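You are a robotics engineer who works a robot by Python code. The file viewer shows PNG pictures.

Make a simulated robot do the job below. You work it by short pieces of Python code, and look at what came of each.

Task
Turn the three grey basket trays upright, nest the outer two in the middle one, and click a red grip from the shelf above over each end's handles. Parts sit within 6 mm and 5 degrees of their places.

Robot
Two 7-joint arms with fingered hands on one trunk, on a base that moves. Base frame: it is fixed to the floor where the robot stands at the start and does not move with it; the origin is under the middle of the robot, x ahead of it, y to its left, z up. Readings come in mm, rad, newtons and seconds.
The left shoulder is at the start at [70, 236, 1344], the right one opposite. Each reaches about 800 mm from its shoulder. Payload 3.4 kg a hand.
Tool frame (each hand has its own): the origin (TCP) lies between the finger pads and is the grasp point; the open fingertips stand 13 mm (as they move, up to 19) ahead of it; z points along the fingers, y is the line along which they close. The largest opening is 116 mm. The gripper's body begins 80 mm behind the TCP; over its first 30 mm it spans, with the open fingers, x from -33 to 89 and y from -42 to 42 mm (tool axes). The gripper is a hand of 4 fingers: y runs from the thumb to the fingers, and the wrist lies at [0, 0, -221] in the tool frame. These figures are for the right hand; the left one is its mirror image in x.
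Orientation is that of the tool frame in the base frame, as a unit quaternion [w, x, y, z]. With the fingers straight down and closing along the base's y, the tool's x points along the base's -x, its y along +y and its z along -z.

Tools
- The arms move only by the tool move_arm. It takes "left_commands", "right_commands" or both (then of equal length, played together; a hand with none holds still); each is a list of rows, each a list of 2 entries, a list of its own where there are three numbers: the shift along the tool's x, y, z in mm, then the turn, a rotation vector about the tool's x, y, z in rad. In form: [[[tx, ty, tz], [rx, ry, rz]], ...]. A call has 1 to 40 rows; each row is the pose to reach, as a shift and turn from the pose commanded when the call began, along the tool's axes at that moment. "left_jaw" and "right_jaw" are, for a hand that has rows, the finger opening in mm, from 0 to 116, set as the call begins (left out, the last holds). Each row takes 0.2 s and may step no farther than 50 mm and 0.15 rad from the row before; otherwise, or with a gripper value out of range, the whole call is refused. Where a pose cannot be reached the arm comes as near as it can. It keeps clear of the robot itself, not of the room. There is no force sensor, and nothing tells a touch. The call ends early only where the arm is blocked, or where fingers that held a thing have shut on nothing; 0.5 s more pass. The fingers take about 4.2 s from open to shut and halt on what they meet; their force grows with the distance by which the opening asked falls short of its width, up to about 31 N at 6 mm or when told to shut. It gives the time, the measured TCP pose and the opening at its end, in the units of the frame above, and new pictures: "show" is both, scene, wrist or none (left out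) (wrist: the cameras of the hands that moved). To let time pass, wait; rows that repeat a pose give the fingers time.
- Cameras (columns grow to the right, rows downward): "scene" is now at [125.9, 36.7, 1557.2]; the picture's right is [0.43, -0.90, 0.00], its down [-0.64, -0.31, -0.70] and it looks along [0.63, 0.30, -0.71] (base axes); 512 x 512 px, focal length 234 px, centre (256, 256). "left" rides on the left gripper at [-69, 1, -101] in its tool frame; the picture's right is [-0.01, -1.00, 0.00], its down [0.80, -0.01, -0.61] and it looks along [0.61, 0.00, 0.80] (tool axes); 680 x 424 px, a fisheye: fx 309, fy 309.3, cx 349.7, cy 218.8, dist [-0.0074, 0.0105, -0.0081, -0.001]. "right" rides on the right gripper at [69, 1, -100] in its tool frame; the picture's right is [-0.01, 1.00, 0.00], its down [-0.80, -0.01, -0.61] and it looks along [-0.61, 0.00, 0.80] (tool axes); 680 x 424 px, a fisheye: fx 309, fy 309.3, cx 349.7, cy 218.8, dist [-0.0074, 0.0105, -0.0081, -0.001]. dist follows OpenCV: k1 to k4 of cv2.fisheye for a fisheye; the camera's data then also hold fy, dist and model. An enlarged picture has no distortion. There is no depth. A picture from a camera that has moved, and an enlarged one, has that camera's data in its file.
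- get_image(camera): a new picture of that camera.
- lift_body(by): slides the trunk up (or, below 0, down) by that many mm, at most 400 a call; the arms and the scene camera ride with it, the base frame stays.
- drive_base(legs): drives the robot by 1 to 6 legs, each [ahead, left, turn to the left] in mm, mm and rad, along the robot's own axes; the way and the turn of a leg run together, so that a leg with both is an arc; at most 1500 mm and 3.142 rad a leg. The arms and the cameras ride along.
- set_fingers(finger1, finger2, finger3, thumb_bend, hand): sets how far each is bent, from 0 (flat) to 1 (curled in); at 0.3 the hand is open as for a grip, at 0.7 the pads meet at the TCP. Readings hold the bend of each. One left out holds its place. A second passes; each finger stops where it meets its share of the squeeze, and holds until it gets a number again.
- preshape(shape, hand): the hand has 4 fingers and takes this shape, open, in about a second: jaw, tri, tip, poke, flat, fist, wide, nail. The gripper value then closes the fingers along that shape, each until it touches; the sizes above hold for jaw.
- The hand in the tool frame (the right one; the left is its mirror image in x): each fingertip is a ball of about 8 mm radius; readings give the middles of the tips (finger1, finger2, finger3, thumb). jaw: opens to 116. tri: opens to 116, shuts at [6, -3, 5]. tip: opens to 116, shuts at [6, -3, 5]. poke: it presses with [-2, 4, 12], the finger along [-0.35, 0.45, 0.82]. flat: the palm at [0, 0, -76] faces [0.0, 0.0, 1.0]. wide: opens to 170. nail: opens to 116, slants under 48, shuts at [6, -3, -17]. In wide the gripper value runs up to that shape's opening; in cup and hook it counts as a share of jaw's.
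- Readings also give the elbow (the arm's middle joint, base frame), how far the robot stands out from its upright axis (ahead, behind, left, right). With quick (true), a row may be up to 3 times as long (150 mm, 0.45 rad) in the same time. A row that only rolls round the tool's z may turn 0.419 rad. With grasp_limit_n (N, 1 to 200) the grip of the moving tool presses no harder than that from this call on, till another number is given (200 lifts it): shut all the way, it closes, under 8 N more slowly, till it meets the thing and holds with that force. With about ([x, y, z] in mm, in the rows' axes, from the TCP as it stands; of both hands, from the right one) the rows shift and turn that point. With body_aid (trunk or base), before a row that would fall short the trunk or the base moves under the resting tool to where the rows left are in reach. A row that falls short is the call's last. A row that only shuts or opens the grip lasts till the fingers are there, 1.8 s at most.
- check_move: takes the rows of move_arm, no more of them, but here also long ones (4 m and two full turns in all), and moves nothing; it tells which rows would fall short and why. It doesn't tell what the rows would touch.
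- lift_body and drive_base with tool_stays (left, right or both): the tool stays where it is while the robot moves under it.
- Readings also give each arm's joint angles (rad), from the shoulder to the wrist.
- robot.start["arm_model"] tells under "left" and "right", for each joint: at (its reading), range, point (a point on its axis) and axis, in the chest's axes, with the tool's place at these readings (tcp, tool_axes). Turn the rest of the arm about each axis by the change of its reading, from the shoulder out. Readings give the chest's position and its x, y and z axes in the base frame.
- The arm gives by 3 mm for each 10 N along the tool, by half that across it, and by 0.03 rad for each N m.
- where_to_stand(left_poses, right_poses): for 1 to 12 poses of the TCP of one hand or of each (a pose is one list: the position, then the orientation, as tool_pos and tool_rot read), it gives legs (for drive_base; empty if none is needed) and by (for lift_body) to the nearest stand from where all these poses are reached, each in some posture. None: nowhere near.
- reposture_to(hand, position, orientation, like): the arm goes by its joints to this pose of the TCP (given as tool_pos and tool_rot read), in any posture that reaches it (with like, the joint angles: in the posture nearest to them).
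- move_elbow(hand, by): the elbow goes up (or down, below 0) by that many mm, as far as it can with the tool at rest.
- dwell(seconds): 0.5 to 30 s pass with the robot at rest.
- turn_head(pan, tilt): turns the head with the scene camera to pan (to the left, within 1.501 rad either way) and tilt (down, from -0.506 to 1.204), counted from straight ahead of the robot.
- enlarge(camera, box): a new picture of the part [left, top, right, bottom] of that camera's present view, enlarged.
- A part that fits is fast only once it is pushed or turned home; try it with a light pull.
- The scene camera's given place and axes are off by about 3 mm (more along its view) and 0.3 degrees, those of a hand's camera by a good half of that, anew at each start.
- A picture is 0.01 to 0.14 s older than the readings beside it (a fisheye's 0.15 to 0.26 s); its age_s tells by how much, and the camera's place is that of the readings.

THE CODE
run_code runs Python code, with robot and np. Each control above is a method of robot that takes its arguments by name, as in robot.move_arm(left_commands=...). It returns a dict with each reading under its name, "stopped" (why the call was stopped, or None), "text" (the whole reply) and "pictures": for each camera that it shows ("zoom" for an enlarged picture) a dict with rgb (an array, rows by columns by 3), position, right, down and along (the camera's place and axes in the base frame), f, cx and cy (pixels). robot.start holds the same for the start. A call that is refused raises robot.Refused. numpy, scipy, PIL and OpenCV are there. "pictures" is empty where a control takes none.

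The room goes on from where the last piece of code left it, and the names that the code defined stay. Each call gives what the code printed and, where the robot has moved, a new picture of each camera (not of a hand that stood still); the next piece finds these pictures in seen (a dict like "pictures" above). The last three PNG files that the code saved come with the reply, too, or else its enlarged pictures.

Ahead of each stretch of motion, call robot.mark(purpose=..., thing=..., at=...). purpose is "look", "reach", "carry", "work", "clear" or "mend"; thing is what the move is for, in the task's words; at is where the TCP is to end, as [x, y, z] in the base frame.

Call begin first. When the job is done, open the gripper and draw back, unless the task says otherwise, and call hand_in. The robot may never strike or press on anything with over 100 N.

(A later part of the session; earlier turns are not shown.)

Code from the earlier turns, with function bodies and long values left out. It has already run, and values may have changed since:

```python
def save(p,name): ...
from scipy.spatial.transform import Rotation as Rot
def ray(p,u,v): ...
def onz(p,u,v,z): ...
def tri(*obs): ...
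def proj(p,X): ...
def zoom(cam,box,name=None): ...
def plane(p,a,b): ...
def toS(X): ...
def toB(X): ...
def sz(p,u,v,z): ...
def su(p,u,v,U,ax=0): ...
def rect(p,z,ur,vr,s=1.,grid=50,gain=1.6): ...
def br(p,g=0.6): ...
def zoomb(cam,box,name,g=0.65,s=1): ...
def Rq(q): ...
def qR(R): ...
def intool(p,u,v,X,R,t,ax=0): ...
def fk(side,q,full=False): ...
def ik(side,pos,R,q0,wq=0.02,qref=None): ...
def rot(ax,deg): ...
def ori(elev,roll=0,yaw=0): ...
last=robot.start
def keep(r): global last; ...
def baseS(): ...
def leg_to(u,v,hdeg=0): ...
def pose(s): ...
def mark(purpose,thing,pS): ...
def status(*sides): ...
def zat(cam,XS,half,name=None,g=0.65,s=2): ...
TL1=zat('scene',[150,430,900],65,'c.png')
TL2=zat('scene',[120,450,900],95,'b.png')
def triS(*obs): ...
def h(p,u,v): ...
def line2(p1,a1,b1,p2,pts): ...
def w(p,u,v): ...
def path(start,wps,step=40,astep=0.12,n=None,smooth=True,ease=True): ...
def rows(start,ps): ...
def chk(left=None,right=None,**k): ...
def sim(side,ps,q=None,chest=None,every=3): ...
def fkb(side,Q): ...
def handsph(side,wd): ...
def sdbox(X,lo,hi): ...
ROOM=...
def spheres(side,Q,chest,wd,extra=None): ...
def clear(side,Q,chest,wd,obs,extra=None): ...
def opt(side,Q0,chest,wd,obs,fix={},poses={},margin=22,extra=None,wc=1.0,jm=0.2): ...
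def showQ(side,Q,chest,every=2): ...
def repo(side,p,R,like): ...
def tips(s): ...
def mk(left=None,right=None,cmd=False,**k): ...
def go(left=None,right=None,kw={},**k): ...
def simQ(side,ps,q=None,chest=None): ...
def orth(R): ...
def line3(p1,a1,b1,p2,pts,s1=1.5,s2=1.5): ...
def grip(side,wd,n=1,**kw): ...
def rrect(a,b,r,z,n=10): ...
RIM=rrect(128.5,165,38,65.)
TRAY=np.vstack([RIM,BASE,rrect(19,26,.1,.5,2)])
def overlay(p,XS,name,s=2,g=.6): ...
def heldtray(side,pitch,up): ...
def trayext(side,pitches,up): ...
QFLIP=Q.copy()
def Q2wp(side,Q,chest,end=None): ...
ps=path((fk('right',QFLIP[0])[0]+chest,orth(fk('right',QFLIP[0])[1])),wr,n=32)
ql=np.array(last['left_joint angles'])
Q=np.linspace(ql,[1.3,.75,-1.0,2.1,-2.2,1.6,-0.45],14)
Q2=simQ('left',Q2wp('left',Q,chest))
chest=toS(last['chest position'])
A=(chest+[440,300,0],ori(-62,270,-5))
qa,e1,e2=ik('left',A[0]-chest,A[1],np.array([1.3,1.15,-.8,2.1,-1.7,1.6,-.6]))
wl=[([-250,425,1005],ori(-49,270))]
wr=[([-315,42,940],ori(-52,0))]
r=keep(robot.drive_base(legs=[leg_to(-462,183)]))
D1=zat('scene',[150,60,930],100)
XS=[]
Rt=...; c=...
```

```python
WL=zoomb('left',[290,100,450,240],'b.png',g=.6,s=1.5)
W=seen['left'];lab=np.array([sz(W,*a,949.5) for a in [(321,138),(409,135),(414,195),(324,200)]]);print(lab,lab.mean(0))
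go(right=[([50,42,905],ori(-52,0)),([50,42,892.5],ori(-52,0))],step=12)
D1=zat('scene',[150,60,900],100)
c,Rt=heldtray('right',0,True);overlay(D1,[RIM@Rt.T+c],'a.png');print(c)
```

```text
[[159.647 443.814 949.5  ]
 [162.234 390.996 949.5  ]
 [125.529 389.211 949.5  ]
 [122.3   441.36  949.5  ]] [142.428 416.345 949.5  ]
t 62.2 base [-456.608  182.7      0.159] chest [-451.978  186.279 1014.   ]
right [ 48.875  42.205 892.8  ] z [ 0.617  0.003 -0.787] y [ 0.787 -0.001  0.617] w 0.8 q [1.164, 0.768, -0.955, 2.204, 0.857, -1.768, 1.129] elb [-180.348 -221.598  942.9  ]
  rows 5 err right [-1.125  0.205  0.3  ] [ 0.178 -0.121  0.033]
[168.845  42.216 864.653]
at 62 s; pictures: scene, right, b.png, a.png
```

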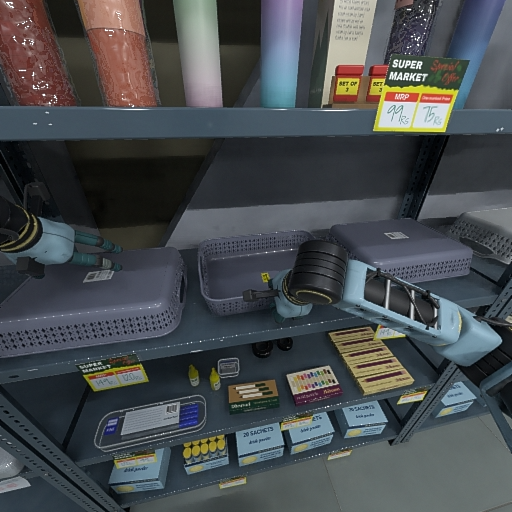

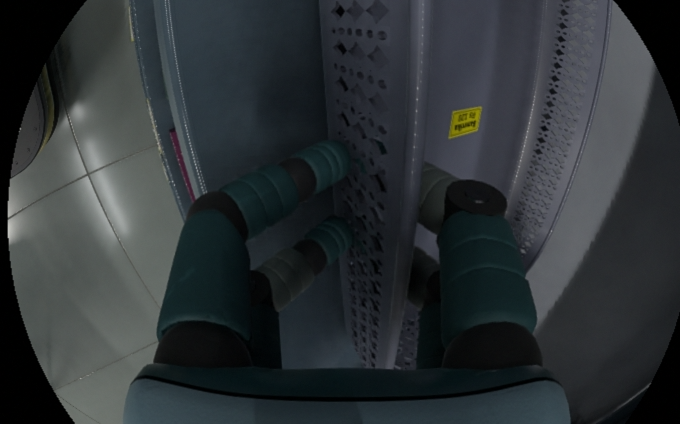

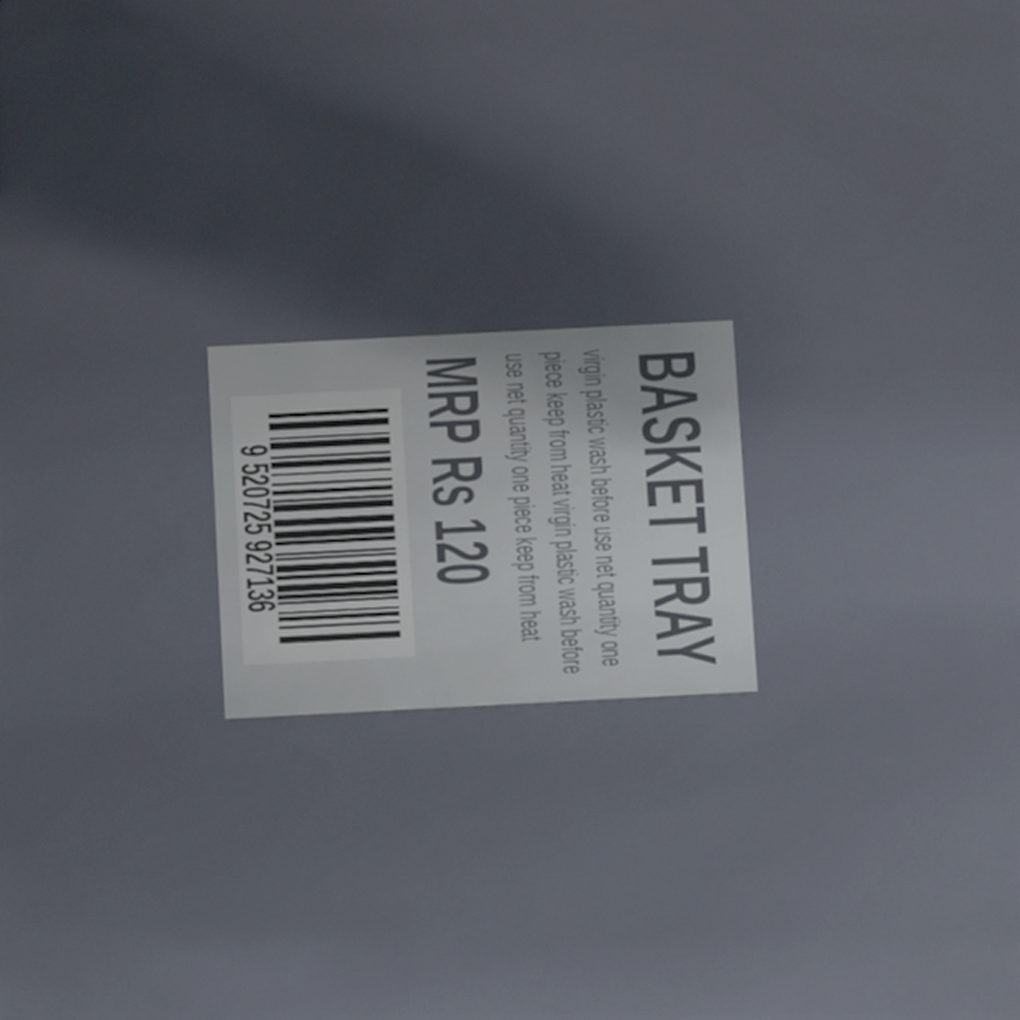

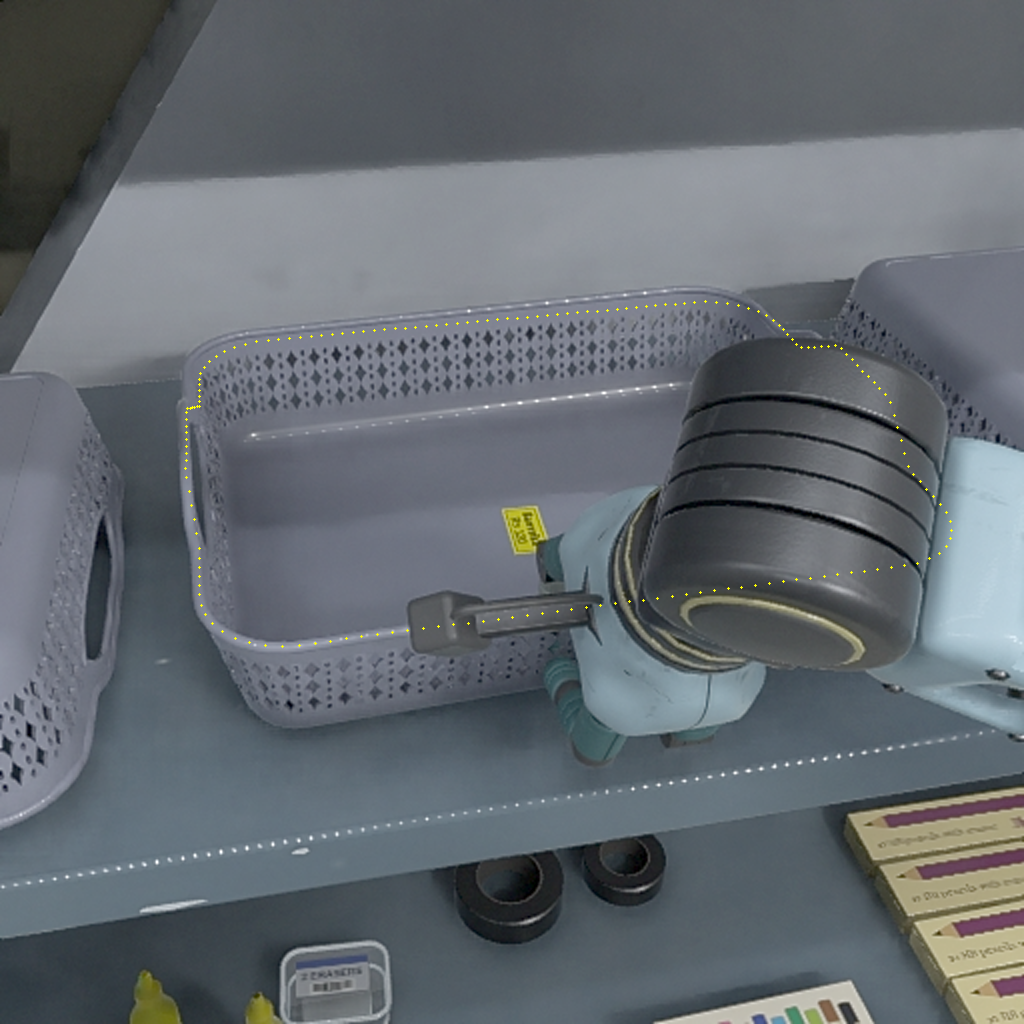

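```python
mark('clear','middle grey basket tray',[32,42,975])
go(right=[([49,42,891.5],ori(-54,0))],n=5,kw=dict(right_jaw=24))
assert last['right_width']>18
mark('reach','left grey basket tray',[286,418,955])
wl=[([250,419,995],ori(-48,270)),([286,418,985],ori(-48,270))];wr=[([38,42,945],ori(-56,0)),([32,42,985],ori(-52,0))]
r=chk(left=wl,right=wr,step=24)
assert 'every row is in reach' in r['text']
go(left=wl,right=wr,step=24)
print(tips('left'))
D1=zat('scene',[150,60,900],100,'a.png')
```

```text
t 63.7 base [-456.608  182.7      0.159] chest [-451.662  186.275 1013.9  ]
right [ 50.119  43.043 890.4  ] z [ 0.587 -0.001 -0.81 ] y [0.81  0.001 0.587] w 25.9 q [1.173, 0.747, -0.953, 2.173, 0.887, -1.785, 1.117] elb [-180.416 -216.917  944.1  ]
  rows 5 err right [ 1.119  1.043 -1.1  ] [-0.049  0.074  0.011]
[9, 9] every row is in reach
left fingertips at the last pose, as now bent (base frame): [[569.0, 710.0, 995.0], [542.0, 701.0, 969.0], [586.0, 576.0, 969.0], [612.0, 586.0, 995.0]]
right fingertips at the last pose, as now bent (base frame): [[468.0, 227.0, 995.0], [480.0, 191.0, 995.0], [451.0, 181.0, 970.0], [438.0, 216.0, 970.0]]
t 66.0 base [-456.608  182.7      0.159] chest [-452.746  185.592 1014.8  ]
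left [285.717 417.265 986.   ] z [ 0.665  0.001 -0.747] y [-0.003  1.    -0.002] w 115.9 q [1.606, 0.429, -1.077, 0.942, -2.169, 1.33, -1.143] elb [-127.919  515.28  1039.   ]
right [ 31.484  42.422 986.3  ] z [ 0.62  -0.001 -0.784] y [0.784 0.002 0.62 ] w 25.6 q [1.553, 0.775, -1.033, 2.15, 1.173, -1.838, 1.196] elb [-172.437 -223.816 1023.7  ]
  rows 9 err left [-0.283 -0.735  1.   ] [-0.088  0.29   0.164]
  rows 9 err right [-0.516  0.422  1.3  ] [-0.117 -0.332  0.03 ]
[[302.879 484.128 994.532]
 [274.281 482.609 970.114]
 [275.142 351.108 968.872]
 [303.093 351.23  995.525]]
at 66 s; pictures: scene, right, left, a.png
```

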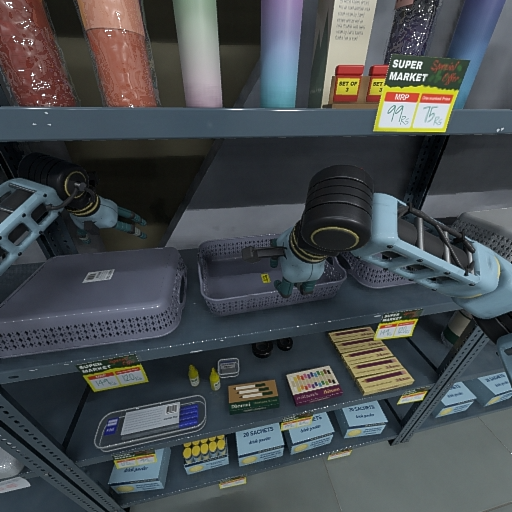

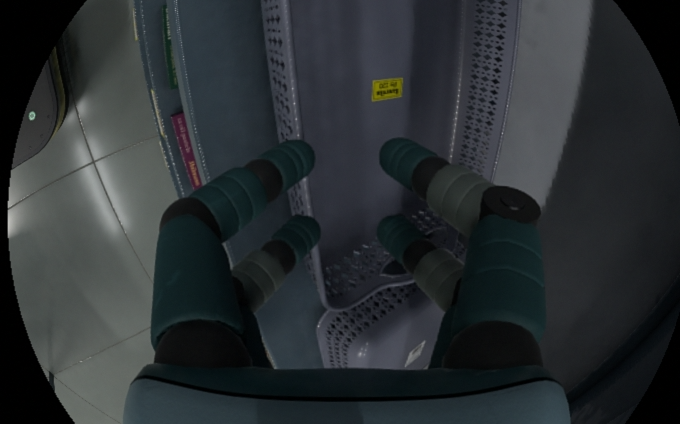

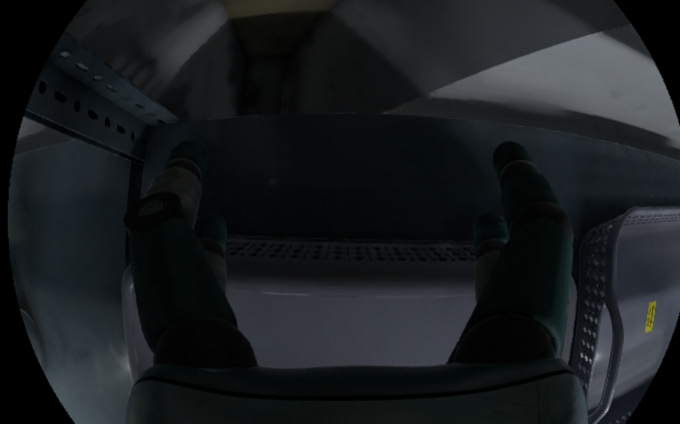

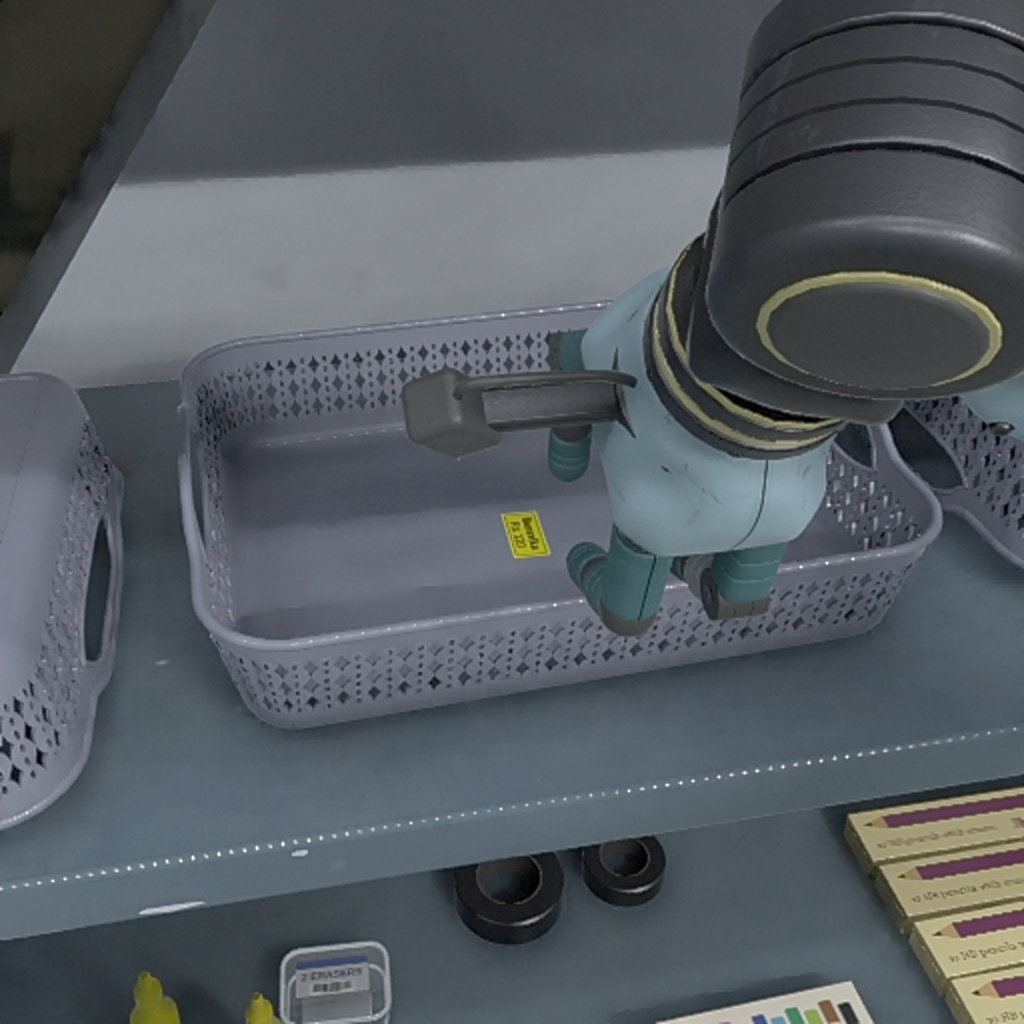

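```python
mark('work','left grey basket tray',[196,398,954])
wl=[([284,418,956],ori(-49,270)),([272,415,954],ori(-49,270,1)),([245,405,954],ori(-49,270,2.5)),([196,398,954],ori(-49,270,0))]
wr=[([40,15,1003],ori(-50,-25)),([65,-50,1000],ori(-47,-90))]
r=chk(left=wl,right=wr,step=14,astep=.14)
assert 'every row is in reach' in r['text']
go(left=wl,right=wr,step=14,astep=.14,kw=dict(right_jaw=116))
D1=zat('scene',[150,60,900],95,'a.png');D2=zoomb('scene',[0,200,230,430],'b.png',s=2)
```

```text
[13, 13] every row is in reach
left fingertips at the last pose, as now bent (base frame): [[491.0, 663.0, 962.0], [464.0, 653.0, 937.0], [507.0, 529.0, 937.0], [534.0, 538.0, 962.0]]
right fingertips at the last pose, as now bent (base frame): [[502.0, 142.0, 984.0], [528.0, 151.0, 1009.0], [542.0, 114.0, 1009.0], [515.0, 105.0, 984.0]]
t 69.8 base [-456.608  182.7      0.159] chest [-453.004  185.153 1015.1  ]
left [198.085 399.637 954.3  ] z [ 0.658 -0.002 -0.753] y [0.004 1.    0.   ] w 115.9 q [1.454, 0.707, -1.075, 1.567, -2.171, 1.459, -0.843] elb [-162.53   582.662 1000.2  ]
right [ 64.86  -50.467 999.7  ] z [ 0.679 -0.005 -0.734] y [ 0.005  1.    -0.002] w 115.9 q [1.635, 1.107, -1.124, 2.126, 1.227, -1.578, -0.613] elb [-240.584 -281.662 1035.3  ]
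  rows 13 err left [2.085 1.637 0.3  ] [ 0.017 -0.169 -0.219]
  rows 13 err right [-0.14  -0.467 -0.3  ] [-0.098  0.233 -0.284]
at 70 s; pictures: scene, right, left, a.png, b.png
```

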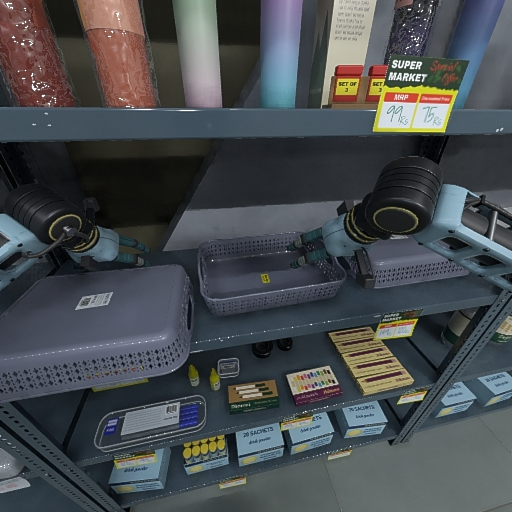

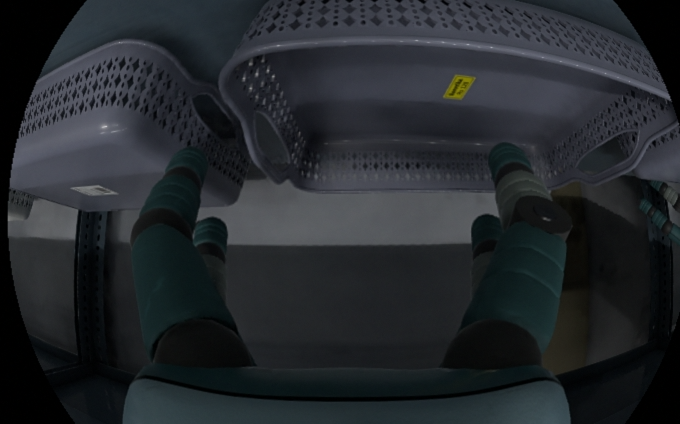

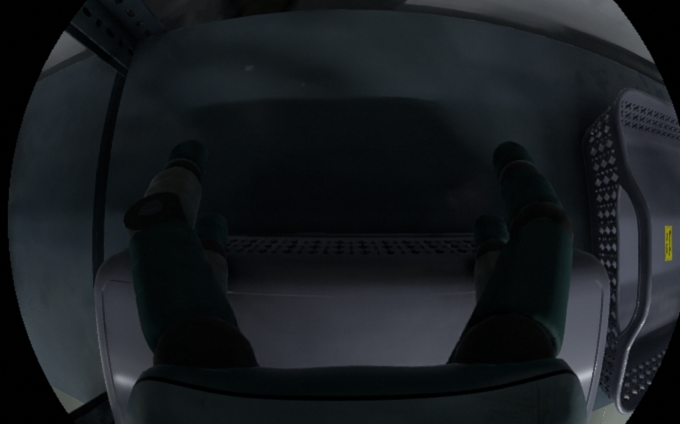

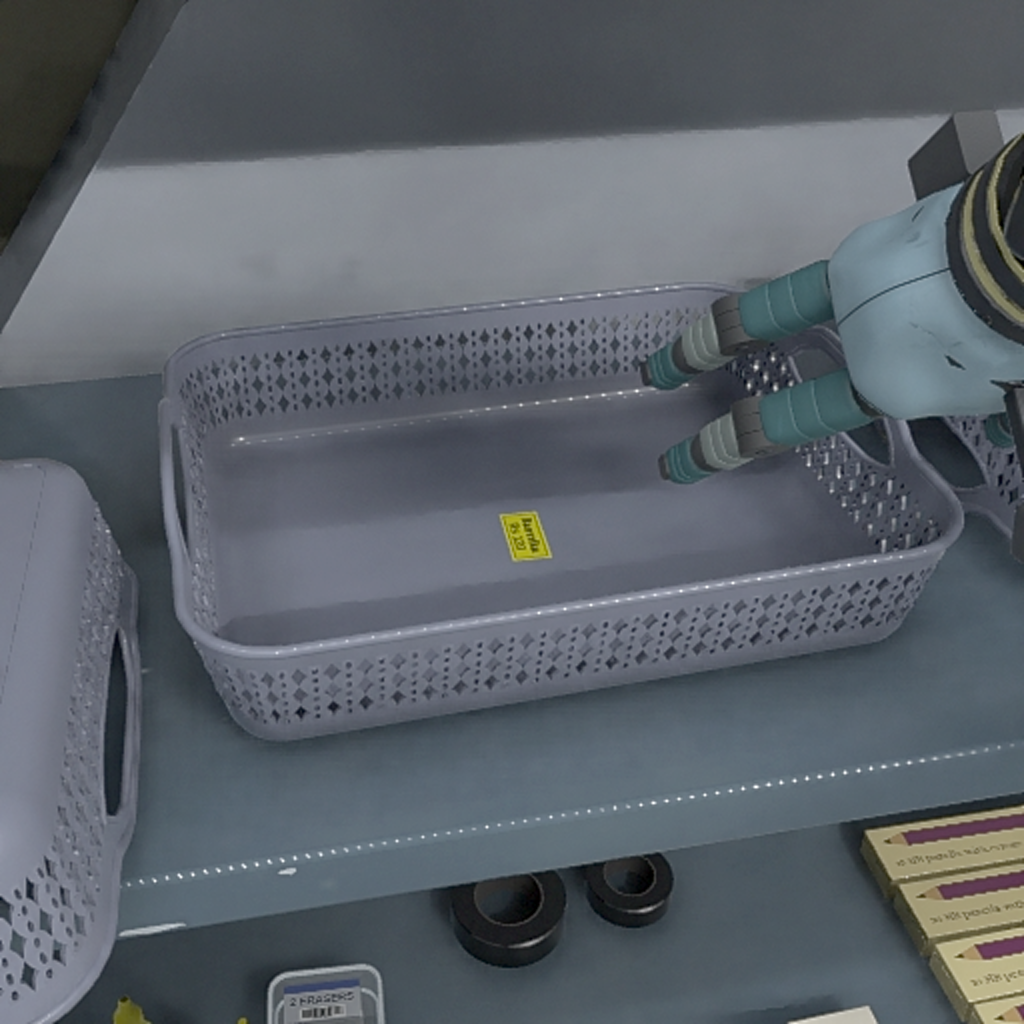

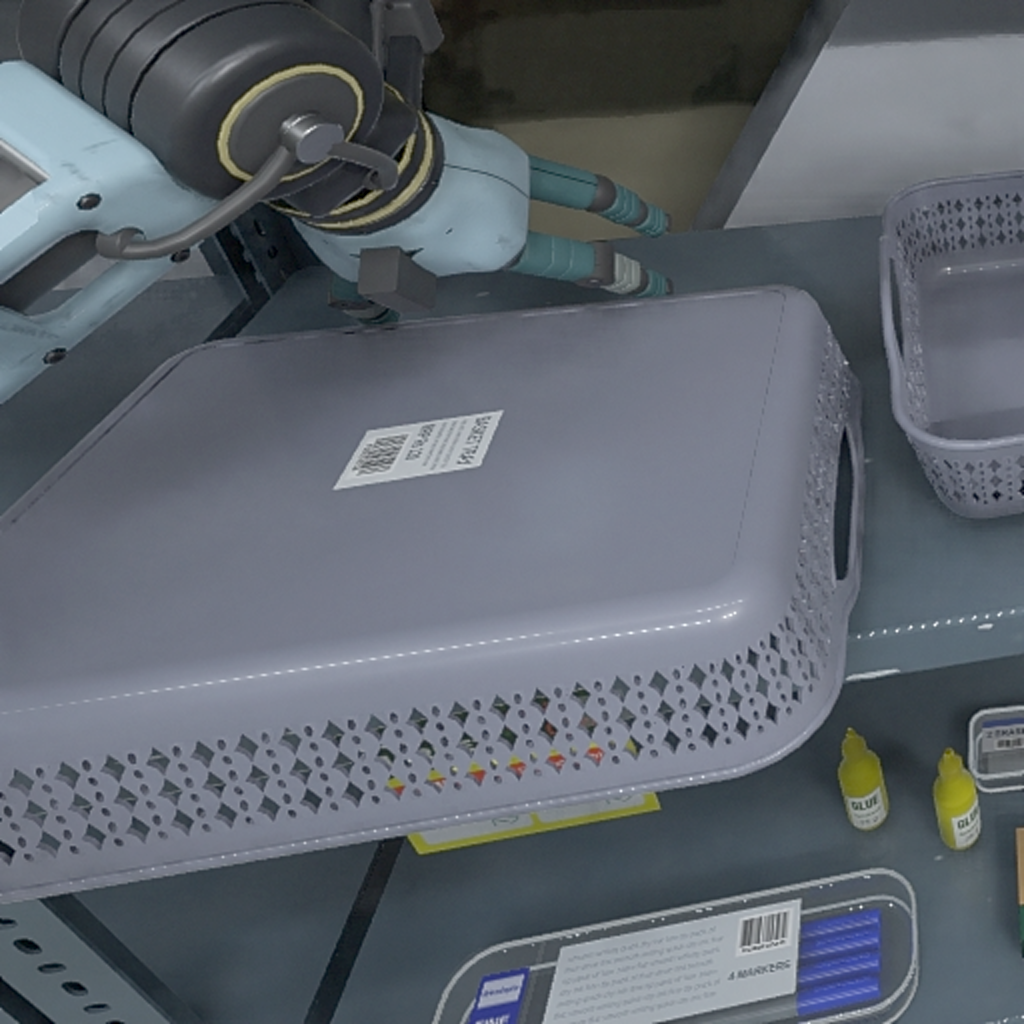

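```python
lab=np.array([sz(*h(D2,*a),949.5) for a in [(368,430),(504,410),(480,465),(333,490)]]);print(lab,lab.mean(0))
print('rim',sz(*h(D2,10,893),884),sz(*h(D2,720,767),884))
print('tag bottom',triS(h(D2,420,853),h(TL2,548,924)),triS(h(D2,661,810),h(TL2,804,879)),triS(h(TL1,776,1010),h(TL2,804,879)))
print('mid',sz(*h(D1,526,536),869),sz(*h(D1,290,645),930),sz(*h(D1,900,551),930),sz(*h(D1,250,328),930),sz(*h(D1,700,286),930))
print('right label',[sz(seen['right'],*a,949.5).round(1) for a in [(70,187),(100,185),(118,193),(88,196)]])
MID1=D1
ROOM['tagL']=([-22,335,780],[2,443,862]);ROOM['tagR']=([-22,-290,780],[2,-182,864])
obs=dict(ROOM,tray=([40,-127,865],[300,212,950]),trayL=([-72,229,882],[190,568,953]),trayR=([58,-500,865],[318,-164,953]))
qc=np.array(last['left_joint angles']);c0=toS(last['chest position'])
for ub,vb in ((-600,186),(-600,260)):
    chest=np.array([ub,vb,1013.]);d=chest-c0
    A=(np.array([110,400-(vb-186)*.5,1003])+d,ori(-48,270))
    qa=ik('left',A[0]-chest,A[1],qc)[0]
    B=(np.array([-89,398,852]),ori(70,0))
    qb=ik('left',B[0]-chest,B[1],np.array([.6,.4,-1.2,1.2,1.1,1.75,-.8]))[0]
    Q0=np.linspace(qa,qb,20);Q0[:,3]+=.4*np.sin(np.linspace(0,np.pi,20));Q0[:,0]-=.3*np.sin(np.linspace(0,np.pi,20))
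    Q,c=opt('left',Q0,chest,80,obs,fix={0:qa},poses={19:B},jm=.2,margin=30);print(ub,c,clear('left',Q,chest,80,obs));showQ('left',Q,chest)
```

```text
[[ 79.416 426.327 949.5  ]
 [ 82.272 373.577 949.5  ]
 [ 47.152 372.342 949.5  ]
 [ 43.059 424.87  949.5  ]] [ 62.975 399.279 949.5  ]
rim [-63.462 502.175 884.   ] [-62.774 276.832 884.   ]
tag bottom (array([  0.875, 438.866, 767.529]), [0.1, 0.1]) (array([ -5.085, 332.496, 776.436]), [0.0, 0.0]) (array([ -4.204, 333.076, 775.284]), [0.2, 0.2])
mid [170.624  46.92  869.   ] [ 44.6   167.539 930.   ] [ 53.234 -81.334 930.   ] [301.941 170.901 930.   ] [304.367 -85.851 930.   ]
right label [array([ 174.2, -363.9,  949.5]), array([ 178.3, -311.1,  949.5]), array([ 212.9, -314. ,  949.5]), array([ 216.4, -375.7,  949.5])]
-600 4.6879677188086175 {'upper': 76, 'shelf': 37, 'tagL': 15, 'trayL': 28}
0 [ -37.  401. 1008.] el,yaw -47 0 x [-0.73 -0.   -0.68] [ 1.5   0.88 -0.98  1.92 -2.06  1.64 -0.7 ] elb [-339.  616. 1016.]
2 [ -81.  407. 1014.] el,yaw -56 -26 x [-0.87 -0.17 -0.47] [ 1.48  0.99 -0.86  1.87 -1.66  1.65 -0.64] elb [-362.  637. 1017.]
4 [-122.  410. 1001.] el,yaw -55 -62 x [-0.95 -0.25 -0.16] [ 1.38  1.11 -0.78  1.81 -1.29  1.61 -0.6 ] elb [-390.  656. 1007.]
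6 [-159.  413.  984.] el,yaw -43 -86 x [-0.95 -0.24  0.19] [ 1.21  1.22 -0.75  1.76 -0.93  1.56 -0.59] elb [-421.  671.  994.]
8 [-191.  414.  970.] el,yaw -26 -99 x [-0.84 -0.13  0.52] [ 1.01  1.31 -0.75  1.72 -0.59  1.54 -0.61] elb [-446.  680.  984.]
10 [-197.  412.  947.] el,yaw -5 -103 x [-0.65  0.08  0.76] [ 0.8   1.27 -0.79  1.62 -0.3   1.55 -0.65] elb [-446.  676.  959.]
12 [-184.  408.  920.] el,yaw 17 -102 x [-0.43  0.36  0.83] [ 0.64  1.12 -0.83  1.47 -0.04  1.6  -0.69] elb [-434.  658.  914.]
14 [-171.  405.  891.] el,yaw 40 -97 x [-0.24  0.64  0.73] [ 0.5   0.93 -0.87  1.34  0.2   1.67 -0.68] elb [-429.  628.  865.]
16 [-156.  401.  860.] el,yaw 60 -79 x [-0.08  0.86  0.5 ] [ 0.4   0.74 -0.9   1.24  0.44  1.72 -0.63] elb [-431.  588.  820.]
18 [-119.  399.  846.] el,yaw 71 -31 x [-0.01  0.98  0.18] [ 0.38  0.53 -0.9   1.16  0.7   1.69 -0.53] elb [-424.  541.  791.]
19 [-93. 398. 852.] el,yaw 70 0 x [-0.  1.  0.] [ 0.41  0.44 -0.88  1.13  0.82  1.66 -0.47] elb [-414.  516.  785.]
-600 4.744801398793428 {'upper': 77, 'shelf': 37, 'postL': 75, 'tagL': 15, 'trayL': 28}
0 [ -37.  437. 1008.] el,yaw -47 0 x [-0.73 -0.   -0.68] [ 1.52  0.77 -1.01  1.9  -2.1   1.68 -0.63] elb [-319.  668. 1019.]
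2 [ -87.  438. 1011.] el,yaw -57 -29 x [-0.88 -0.13 -0.46] [ 1.49  0.88 -0.87  1.89 -1.69  1.68 -0.57] elb [-341.  692. 1017.]
4 [-134.  437.  996.] el,yaw -56 -67 x [-0.97 -0.18 -0.15] [ 1.36  1.01 -0.78  1.86 -1.31  1.62 -0.53] elb [-369.  715. 1001.]
6 [-176.  434.  978.] el,yaw -43 -93 x [-0.97 -0.14  0.2 ] [ 1.18  1.12 -0.73  1.84 -0.96  1.54 -0.53] elb [-399.  733.  982.]
8 [-210.  430.  961.] el,yaw -25 -106 x [-0.85 -0.01  0.52] [ 0.97  1.19 -0.73  1.82 -0.63  1.49 -0.57] elb [-422.  742.  964.]
10 [-206.  424.  939.] el,yaw -3 -109 x [-0.66  0.19  0.73] [ 0.79  1.12 -0.78  1.68 -0.36  1.49 -0.66] elb [-421.  732.  931.]
12 [-190.  419.  914.] el,yaw 20 -108 x [-0.44  0.44  0.78] [ 0.65  0.96 -0.85  1.51 -0.11  1.54 -0.72] elb [-412.  707.  886.]
14 [-174.  413.  886.] el,yaw 42 -102 x [-0.23  0.69  0.69] [ 0.53  0.78 -0.91  1.35  0.13  1.61 -0.74] elb [-410.  670.  841.]
16 [-156.  407.  857.] el,yaw 62 -83 x [-0.08  0.88  0.47] [ 0.44  0.58 -0.95  1.22  0.38  1.67 -0.71] elb [-413.  625.  802.]
18 [-118.  401.  846.] el,yaw 72 -31 x [-0.01  0.99  0.17] [ 0.42  0.38 -0.95  1.11  0.64  1.67 -0.63] elb [-409.  573.  781.]
19 [-93. 398. 852.] el,yaw 70 0 x [-0.  1.  0.] [ 0.45  0.27 -0.93  1.07  0.77  1.65 -0.58] elb [-400.  547.  778.]
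at 70 s; pictures: none, as the robot has not moved
```

```python
ROOM['tagL']=([-8,331,767],[2,443,862]);ROOM['tagR']=([-8,-290,767],[2,-175,864]);obs.update(ROOM)
go(left=[([191,398,954],ori(-49,270)),([190,398,978],ori(-49,270)),([160,399,1000],ori(-49,270)),([110,400,1003],ori(-49,270))],step=24,cmd=True)
mark('reach','left grey basket tray',[-61,398,921])
r=keep(robot.drive_base(legs=[leg_to(-602,183)]));status()
D1=zat('scene',[30,398,900],125,'a.png')
```

```text
t 72.4 base [-456.608  182.7      0.159] chest [-453.316  185.473 1015.1  ]
left [ 109.662  402.29  1002.4  ] z [ 0.658 -0.002 -0.753] y [0.004 1.    0.   ] w 115.9 q [1.501, 0.867, -0.984, 1.906, -2.042, 1.66, -0.712] elb [-190.514  618.527 1016.   ]
  rows 6 err left [-0.338  2.29  -0.6  ] [ 0.017 -0.169 -0.219]
t 74.1 base [-604.531  186.854    0.273] chest [-600.436  185.538 1012.7  ]
left [ -38.085  400.244 1001.9  ] z [ 0.659 -0.001 -0.752] y [0.005 1.    0.003] w 115.9 q [1.503, 0.866, -0.984, 1.906, -2.042, 1.66, -0.71] elb [-336.522  613.866 1011.8  ]
right [-84.428 -51.766 999.7  ] z [ 0.679 -0.005 -0.734] y [ 0.007  1.    -0.001] w 115.9 q [1.635, 1.105, -1.124, 2.128, 1.227, -1.58, -0.611] elb [-385.281 -282.544 1034.1  ]
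at 74 s; pictures: scene, right, left, a.png
```

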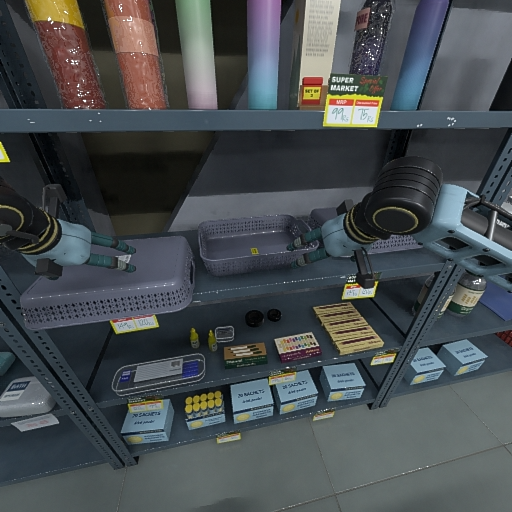

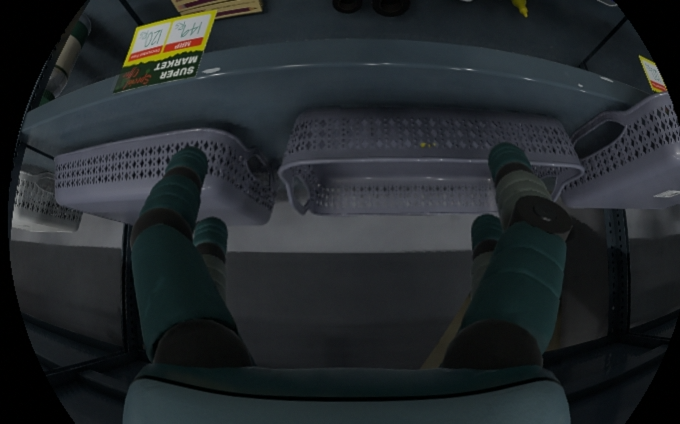

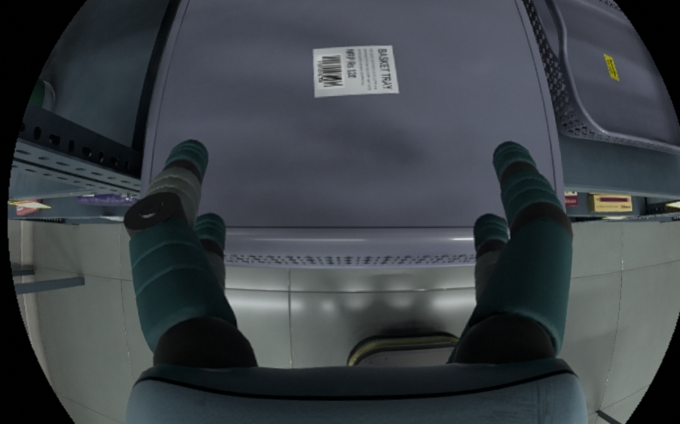

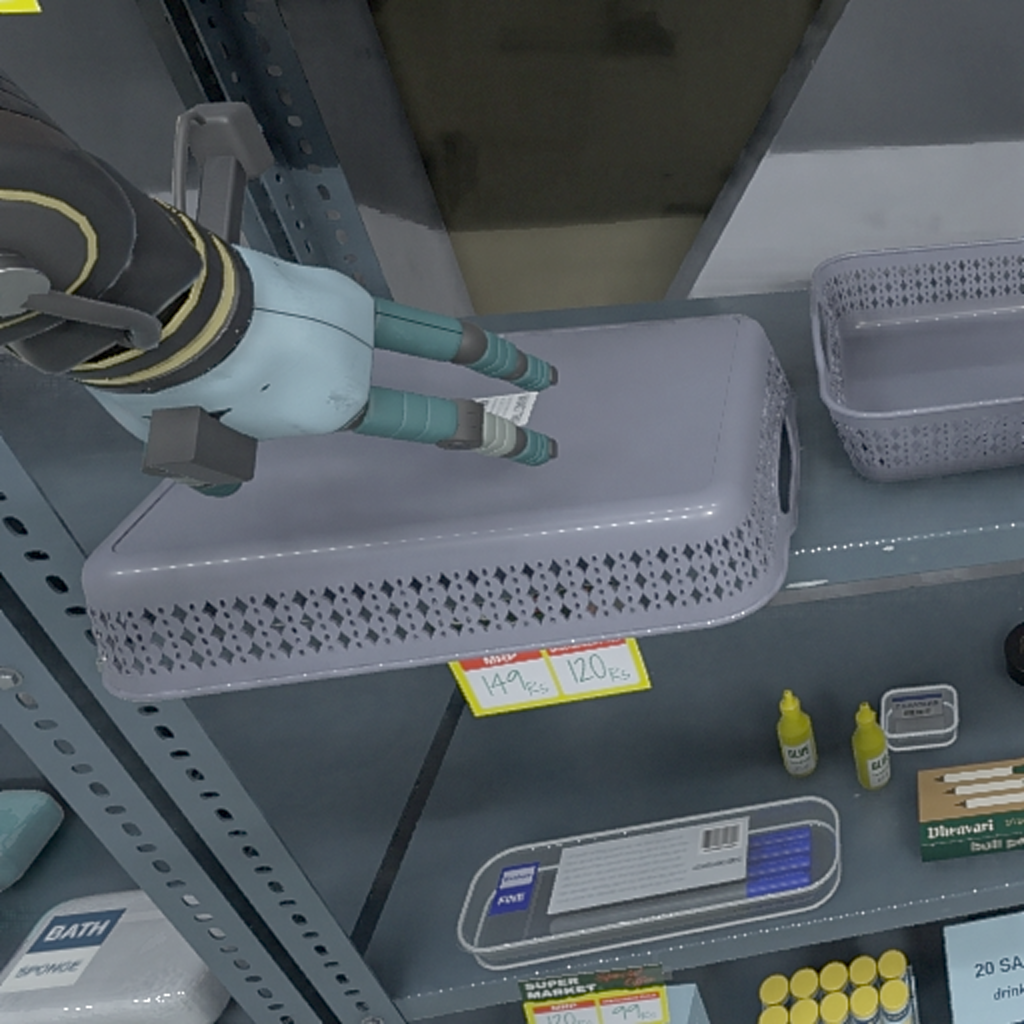

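```python
W=seen['left'];lab=np.array([sz(W,*a,949.5) for a in [(313,48),(392,45),(399,93),(314,97)]]);print(lab.mean(0))
print('rim wrist',sz(W,240,265,885),sz(W,460,264,885),'scene',sz(*h(D1,180,694),884),sz(*h(D1,700,624),884))
WLtop=W
chest=toS(last['chest position']);qa=np.array(last['left_joint angles'])
B=(np.array([-90,397,852]),ori(70,0))
qb=ik('left',B[0]-chest,B[1],np.array([.6,.4,-1.2,1.2,1.1,1.75,-.8]))[0]
Q0=np.linspace(qa,qb,20);Q0[:,3]+=.4*np.sin(np.linspace(0,np.pi,20));Q0[:,0]-=.3*np.sin(np.linspace(0,np.pi,20))
Q,c=opt('left',Q0,chest,60,obs,fix={0:qa},poses={19:B},jm=.2,margin=32,wc=1.8);print(c,clear('left',Q,chest,60,obs),clear('left',Q[:8],chest,116,obs));showQ('left',Q,chest)
wl=Q2wp('left',Q,chest,B);r=chk(left=wl+[([-62,397,921],ori(76,0)),([-75,390,1015],ori(78,0))],step=30,astep=.135)
```

```text
[ 56.197 396.229 949.5  ]
rim wrist [-72.946 487.577 885.   ] [-72.108 309.706 885.   ] scene [-68.558 517.479 884.   ] [-69.087 276.447 884.   ]
7.4418336893666535 {'upper': 75, 'shelf': 43, 'tagL': 35, 'trayL': 28, 'trunk': 38} {'upper': 75, 'trayL': 21}
0 [ -39.  396. 1010.] el,yaw -48 -1 x [-0.74  0.   -0.67] [ 1.51  0.87 -0.98  1.91 -2.04  1.66 -0.71] elb [-337.  613. 1018.]
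2 [ -81.  397. 1014.] el,yaw -55 -27 x [-0.86 -0.2  -0.47] [ 1.35  0.9  -0.69  1.88 -1.75  1.73 -0.61] elb [-348.  623.  995.]
4 [-118.  398. 1003.] el,yaw -52 -58 x [-0.93 -0.31 -0.17] [ 1.11  0.93 -0.42  1.86 -1.48  1.73 -0.49] elb [-367.  633.  961.]
6 [-150.  398.  986.] el,yaw -40 -79 x [-0.93 -0.32  0.16] [ 0.81  0.95 -0.17  1.84 -1.23  1.68 -0.4 ] elb [-395.  640.  921.]
8 [-178.  398.  970.] el,yaw -23 -89 x [-0.86 -0.22  0.47] [ 0.49  0.92  0.02  1.83 -0.99  1.61 -0.34] elb [-430.  639.  882.]
10 [-184.  399.  946.] el,yaw -3 -94 x [-0.71  0.01  0.7 ] [ 0.28  0.8   0.08  1.73 -0.78  1.58 -0.34] elb [-453.  619.  841.]
12 [-174.  398.  918.] el,yaw 19 -94 x [-0.53  0.32  0.79] [ 0.21  0.64  0.02  1.56 -0.59  1.59 -0.35] elb [-459.  583.  804.]
14 [-161.  398.  890.] el,yaw 41 -91 x [-0.34  0.62  0.71] [ 0.17  0.46 -0.05  1.38 -0.39  1.62 -0.33] elb [-462.  541.  777.]
16 [-147.  398.  860.] el,yaw 60 -75 x [-0.17  0.85  0.49] [ 0.15  0.29 -0.11  1.23 -0.19  1.63 -0.27] elb [-466.  496.  757.]
18 [-115.  397.  843.] el,yaw 71 -29 x [-0.04  0.98  0.18] [ 0.16  0.13 -0.15  1.12  0.02  1.56 -0.17] elb [-460.  450.  750.]
19 [-90. 397. 851.] el,yaw 70 0 x [-0.  1.  0.] [ 0.2   0.05 -0.16  1.1   0.12  1.49 -0.12] elb [-449.  430.  751.]
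[36] left hand would fall short: row 25, 26, 27, 28, 29, 30, 31, 32, 33, 34, 35, 36 (row 25: joint 4 at its end (1 is at the shoulder); short by 4.0 mm and 2.95 rad; another posture of the arm reaches the last pose; with body_aid the robot looks for a place from which the rows are in reach)
left fingertips at the last pose, as now bent (base frame): [[190.0, 459.0, 1034.0], [177.0, 495.0, 1032.0], [299.0, 537.0, 1006.0], [312.0, 501.0, 1006.0]]
at 74 s; pictures: scene
```

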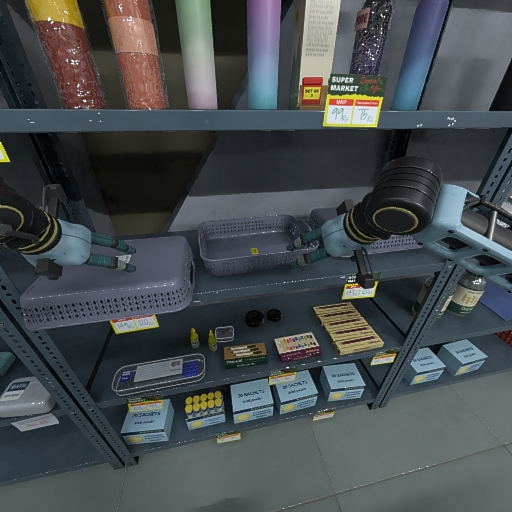

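```python
a,ps=mk(left=wl+[([-62,397,921],ori(76,0)),([-75,390,1015],ori(78,0))],step=30,astep=.135)
print(np.array([np.linalg.norm(r[1]) for r in a['left_commands']]))
showQ('left',simQ('left',ps['left']),chest,3)
r=chk(left=wl,step=30,astep=.135)
```

```text
[0.08  0.214 0.347 0.48  0.614 0.747 0.881 1.015 1.148 1.282 1.415 1.548 1.682 1.815 1.948 2.08  2.213 2.345 2.478 2.61  2.742 2.874 3.007 3.138
 3.013 2.881 2.749 2.619 2.493 2.414 2.441 2.465 2.478 2.485 2.492 2.496]
0 [ -47.  400. 1006.] el,yaw -51 -5 x [-0.77 -0.04 -0.63] [ 1.49  0.89 -0.94  1.9  -1.97  1.66 -0.69] elb [-343.  619. 1015.]
3 [ -89.  401. 1004.] el,yaw -56 -35 x [-0.89 -0.23 -0.4 ] [ 1.39  1.   -0.78  1.88 -1.61  1.62 -0.59] elb [-368.  640. 1005.]
6 [-125.  401.  992.] el,yaw -50 -64 x [-0.94 -0.32 -0.1 ] [ 1.22  1.14 -0.67  1.86 -1.26  1.52 -0.53] elb [-402.  661.  990.]
9 [-156.  401.  977.] el,yaw -36 -82 x [-0.92 -0.31  0.23] [ 0.99  1.28 -0.61  1.84 -0.88  1.39 -0.56] elb [-442.  678.  982.]
12 [-182.  401.  961.] el,yaw -19 -90 x [-0.83 -0.18  0.53] [ 0.76  1.4  -0.62  1.82 -0.48  1.3  -0.69] elb [-472.  687.  983.]
15 [-183.  400.  938.] el,yaw 1 -94 x [-0.69  0.05  0.73] [ 0.59  1.31 -0.67  1.7  -0.2   1.35 -0.8 ] elb [-466.  680.  954.]
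18 [-173.  400.  913.] el,yaw 21 -94 x [-0.52  0.34  0.79] [ 0.48  1.11 -0.72  1.53 -0.01  1.47 -0.81] elb [-450.  658.  902.]
21 [-161.  399.  887.] el,yaw 41 -90 x [-0.34  0.62  0.71] [ 0.41  0.89 -0.75  1.37  0.18  1.58 -0.76] elb [-439.  621.  851.]
24 [-148.  398.  861.] el,yaw 60 -77 x [-0.18  0.84  0.51] [ 0.35  0.68 -0.77  1.23  0.37  1.67 -0.66] elb [-436.  577.  809.]
27 [-120.  397.  843.] el,yaw 71 -34 x [-0.05  0.98  0.21] [ 0.33  0.48 -0.77  1.13  0.57  1.67 -0.51] elb [-431.  528.  782.]
30 [-70. 397. 884.] el,yaw 73 0 x [ 0.  1. -0.] [ 0.45  0.35 -0.73  1.07  0.7   1.61 -0.4 ] elb [-399.  497.  786.]
33 [-64. 394. 972.] el,yaw 77 0 x [ 0.  1. -0.] [ 0.5   0.42 -0.68  1.31  0.72  1.43 -0.47] elb [-390.  516.  799.]
35 [ -75.  390. 1015.] el,yaw 78 0 x [ 0.  1. -0.] [ 0.49  0.46 -0.65  1.48  0.75  1.33 -0.54] elb [-393.  527.  802.]
[30] left hand would fall short: row 24, 25, 26, 27, 28, 29, 30 (row 24: joint 4 at its end (1 is at the shoulder); short by 5.0 mm and 3.107 rad; another posture of the arm reaches the last pose; with body_aid the robot looks for a place from which the rows are in reach)
left fingertips at the last pose, as now bent (base frame): [[177.0, 462.0, 879.0], [164.0, 497.0, 878.0], [282.0, 538.0, 834.0], [294.0, 502.0, 834.0]]
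at 74 s; pictures: scene
```

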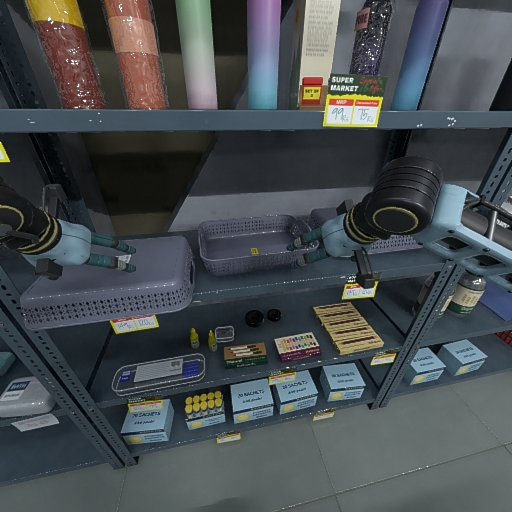

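```python
def rows(start,ps):
    p0,Ra=start;out=[];prev=np.zeros(3)
    for p,R in ps:
        v=Rot.from_matrix(Ra.T@R).as_rotvec();n=np.linalg.norm(v)
        if n>1:
            v2=v*(n-2*np.pi)/n
            if np.linalg.norm(v2-prev)<np.linalg.norm(v-prev): v=v2
        prev=v;out.append([[float(a) for a in Ra.T@(p-p0)],[float(a) for a in v]])
    return out
r=chk(left=wl+[([-62,397,921],ori(76,0)),([-75,390,1015],ori(78,0))],step=30,astep=.135)
assert 'every row is in reach' in r['text']
go(left=wl,step=30,astep=.135,kw=dict(left_jaw=34))
D1=zat('scene',[-70,398,860],110,'a.png');D2=zoomb('left',[200,40,500,340],'b.png',g=.6,s=1.5)
```

```text
[36] every row is in reach
left fingertips at the last pose, as now bent (base frame): [[190.0, 459.0, 1034.0], [177.0, 495.0, 1032.0], [299.0, 537.0, 1006.0], [312.0, 501.0, 1006.0]]
t 80.6 base [-604.564  186.76     0.273] chest [-600.374  185.411 1013.4  ]
left [-87.813 396.659 852.2  ] z [0.345 0.    0.939] y [-0.939  0.005  0.345] w 33.2 q [0.333, 0.337, -0.672, 1.117, 0.635, 1.593, -0.386] elb [-424.698  494.379  771.6  ]
  rows 30 err left [ 2.187 -0.341  0.2  ] [-0.118  0.16  -0.286]
at 81 s; pictures: scene, left, a.png, b.png
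```

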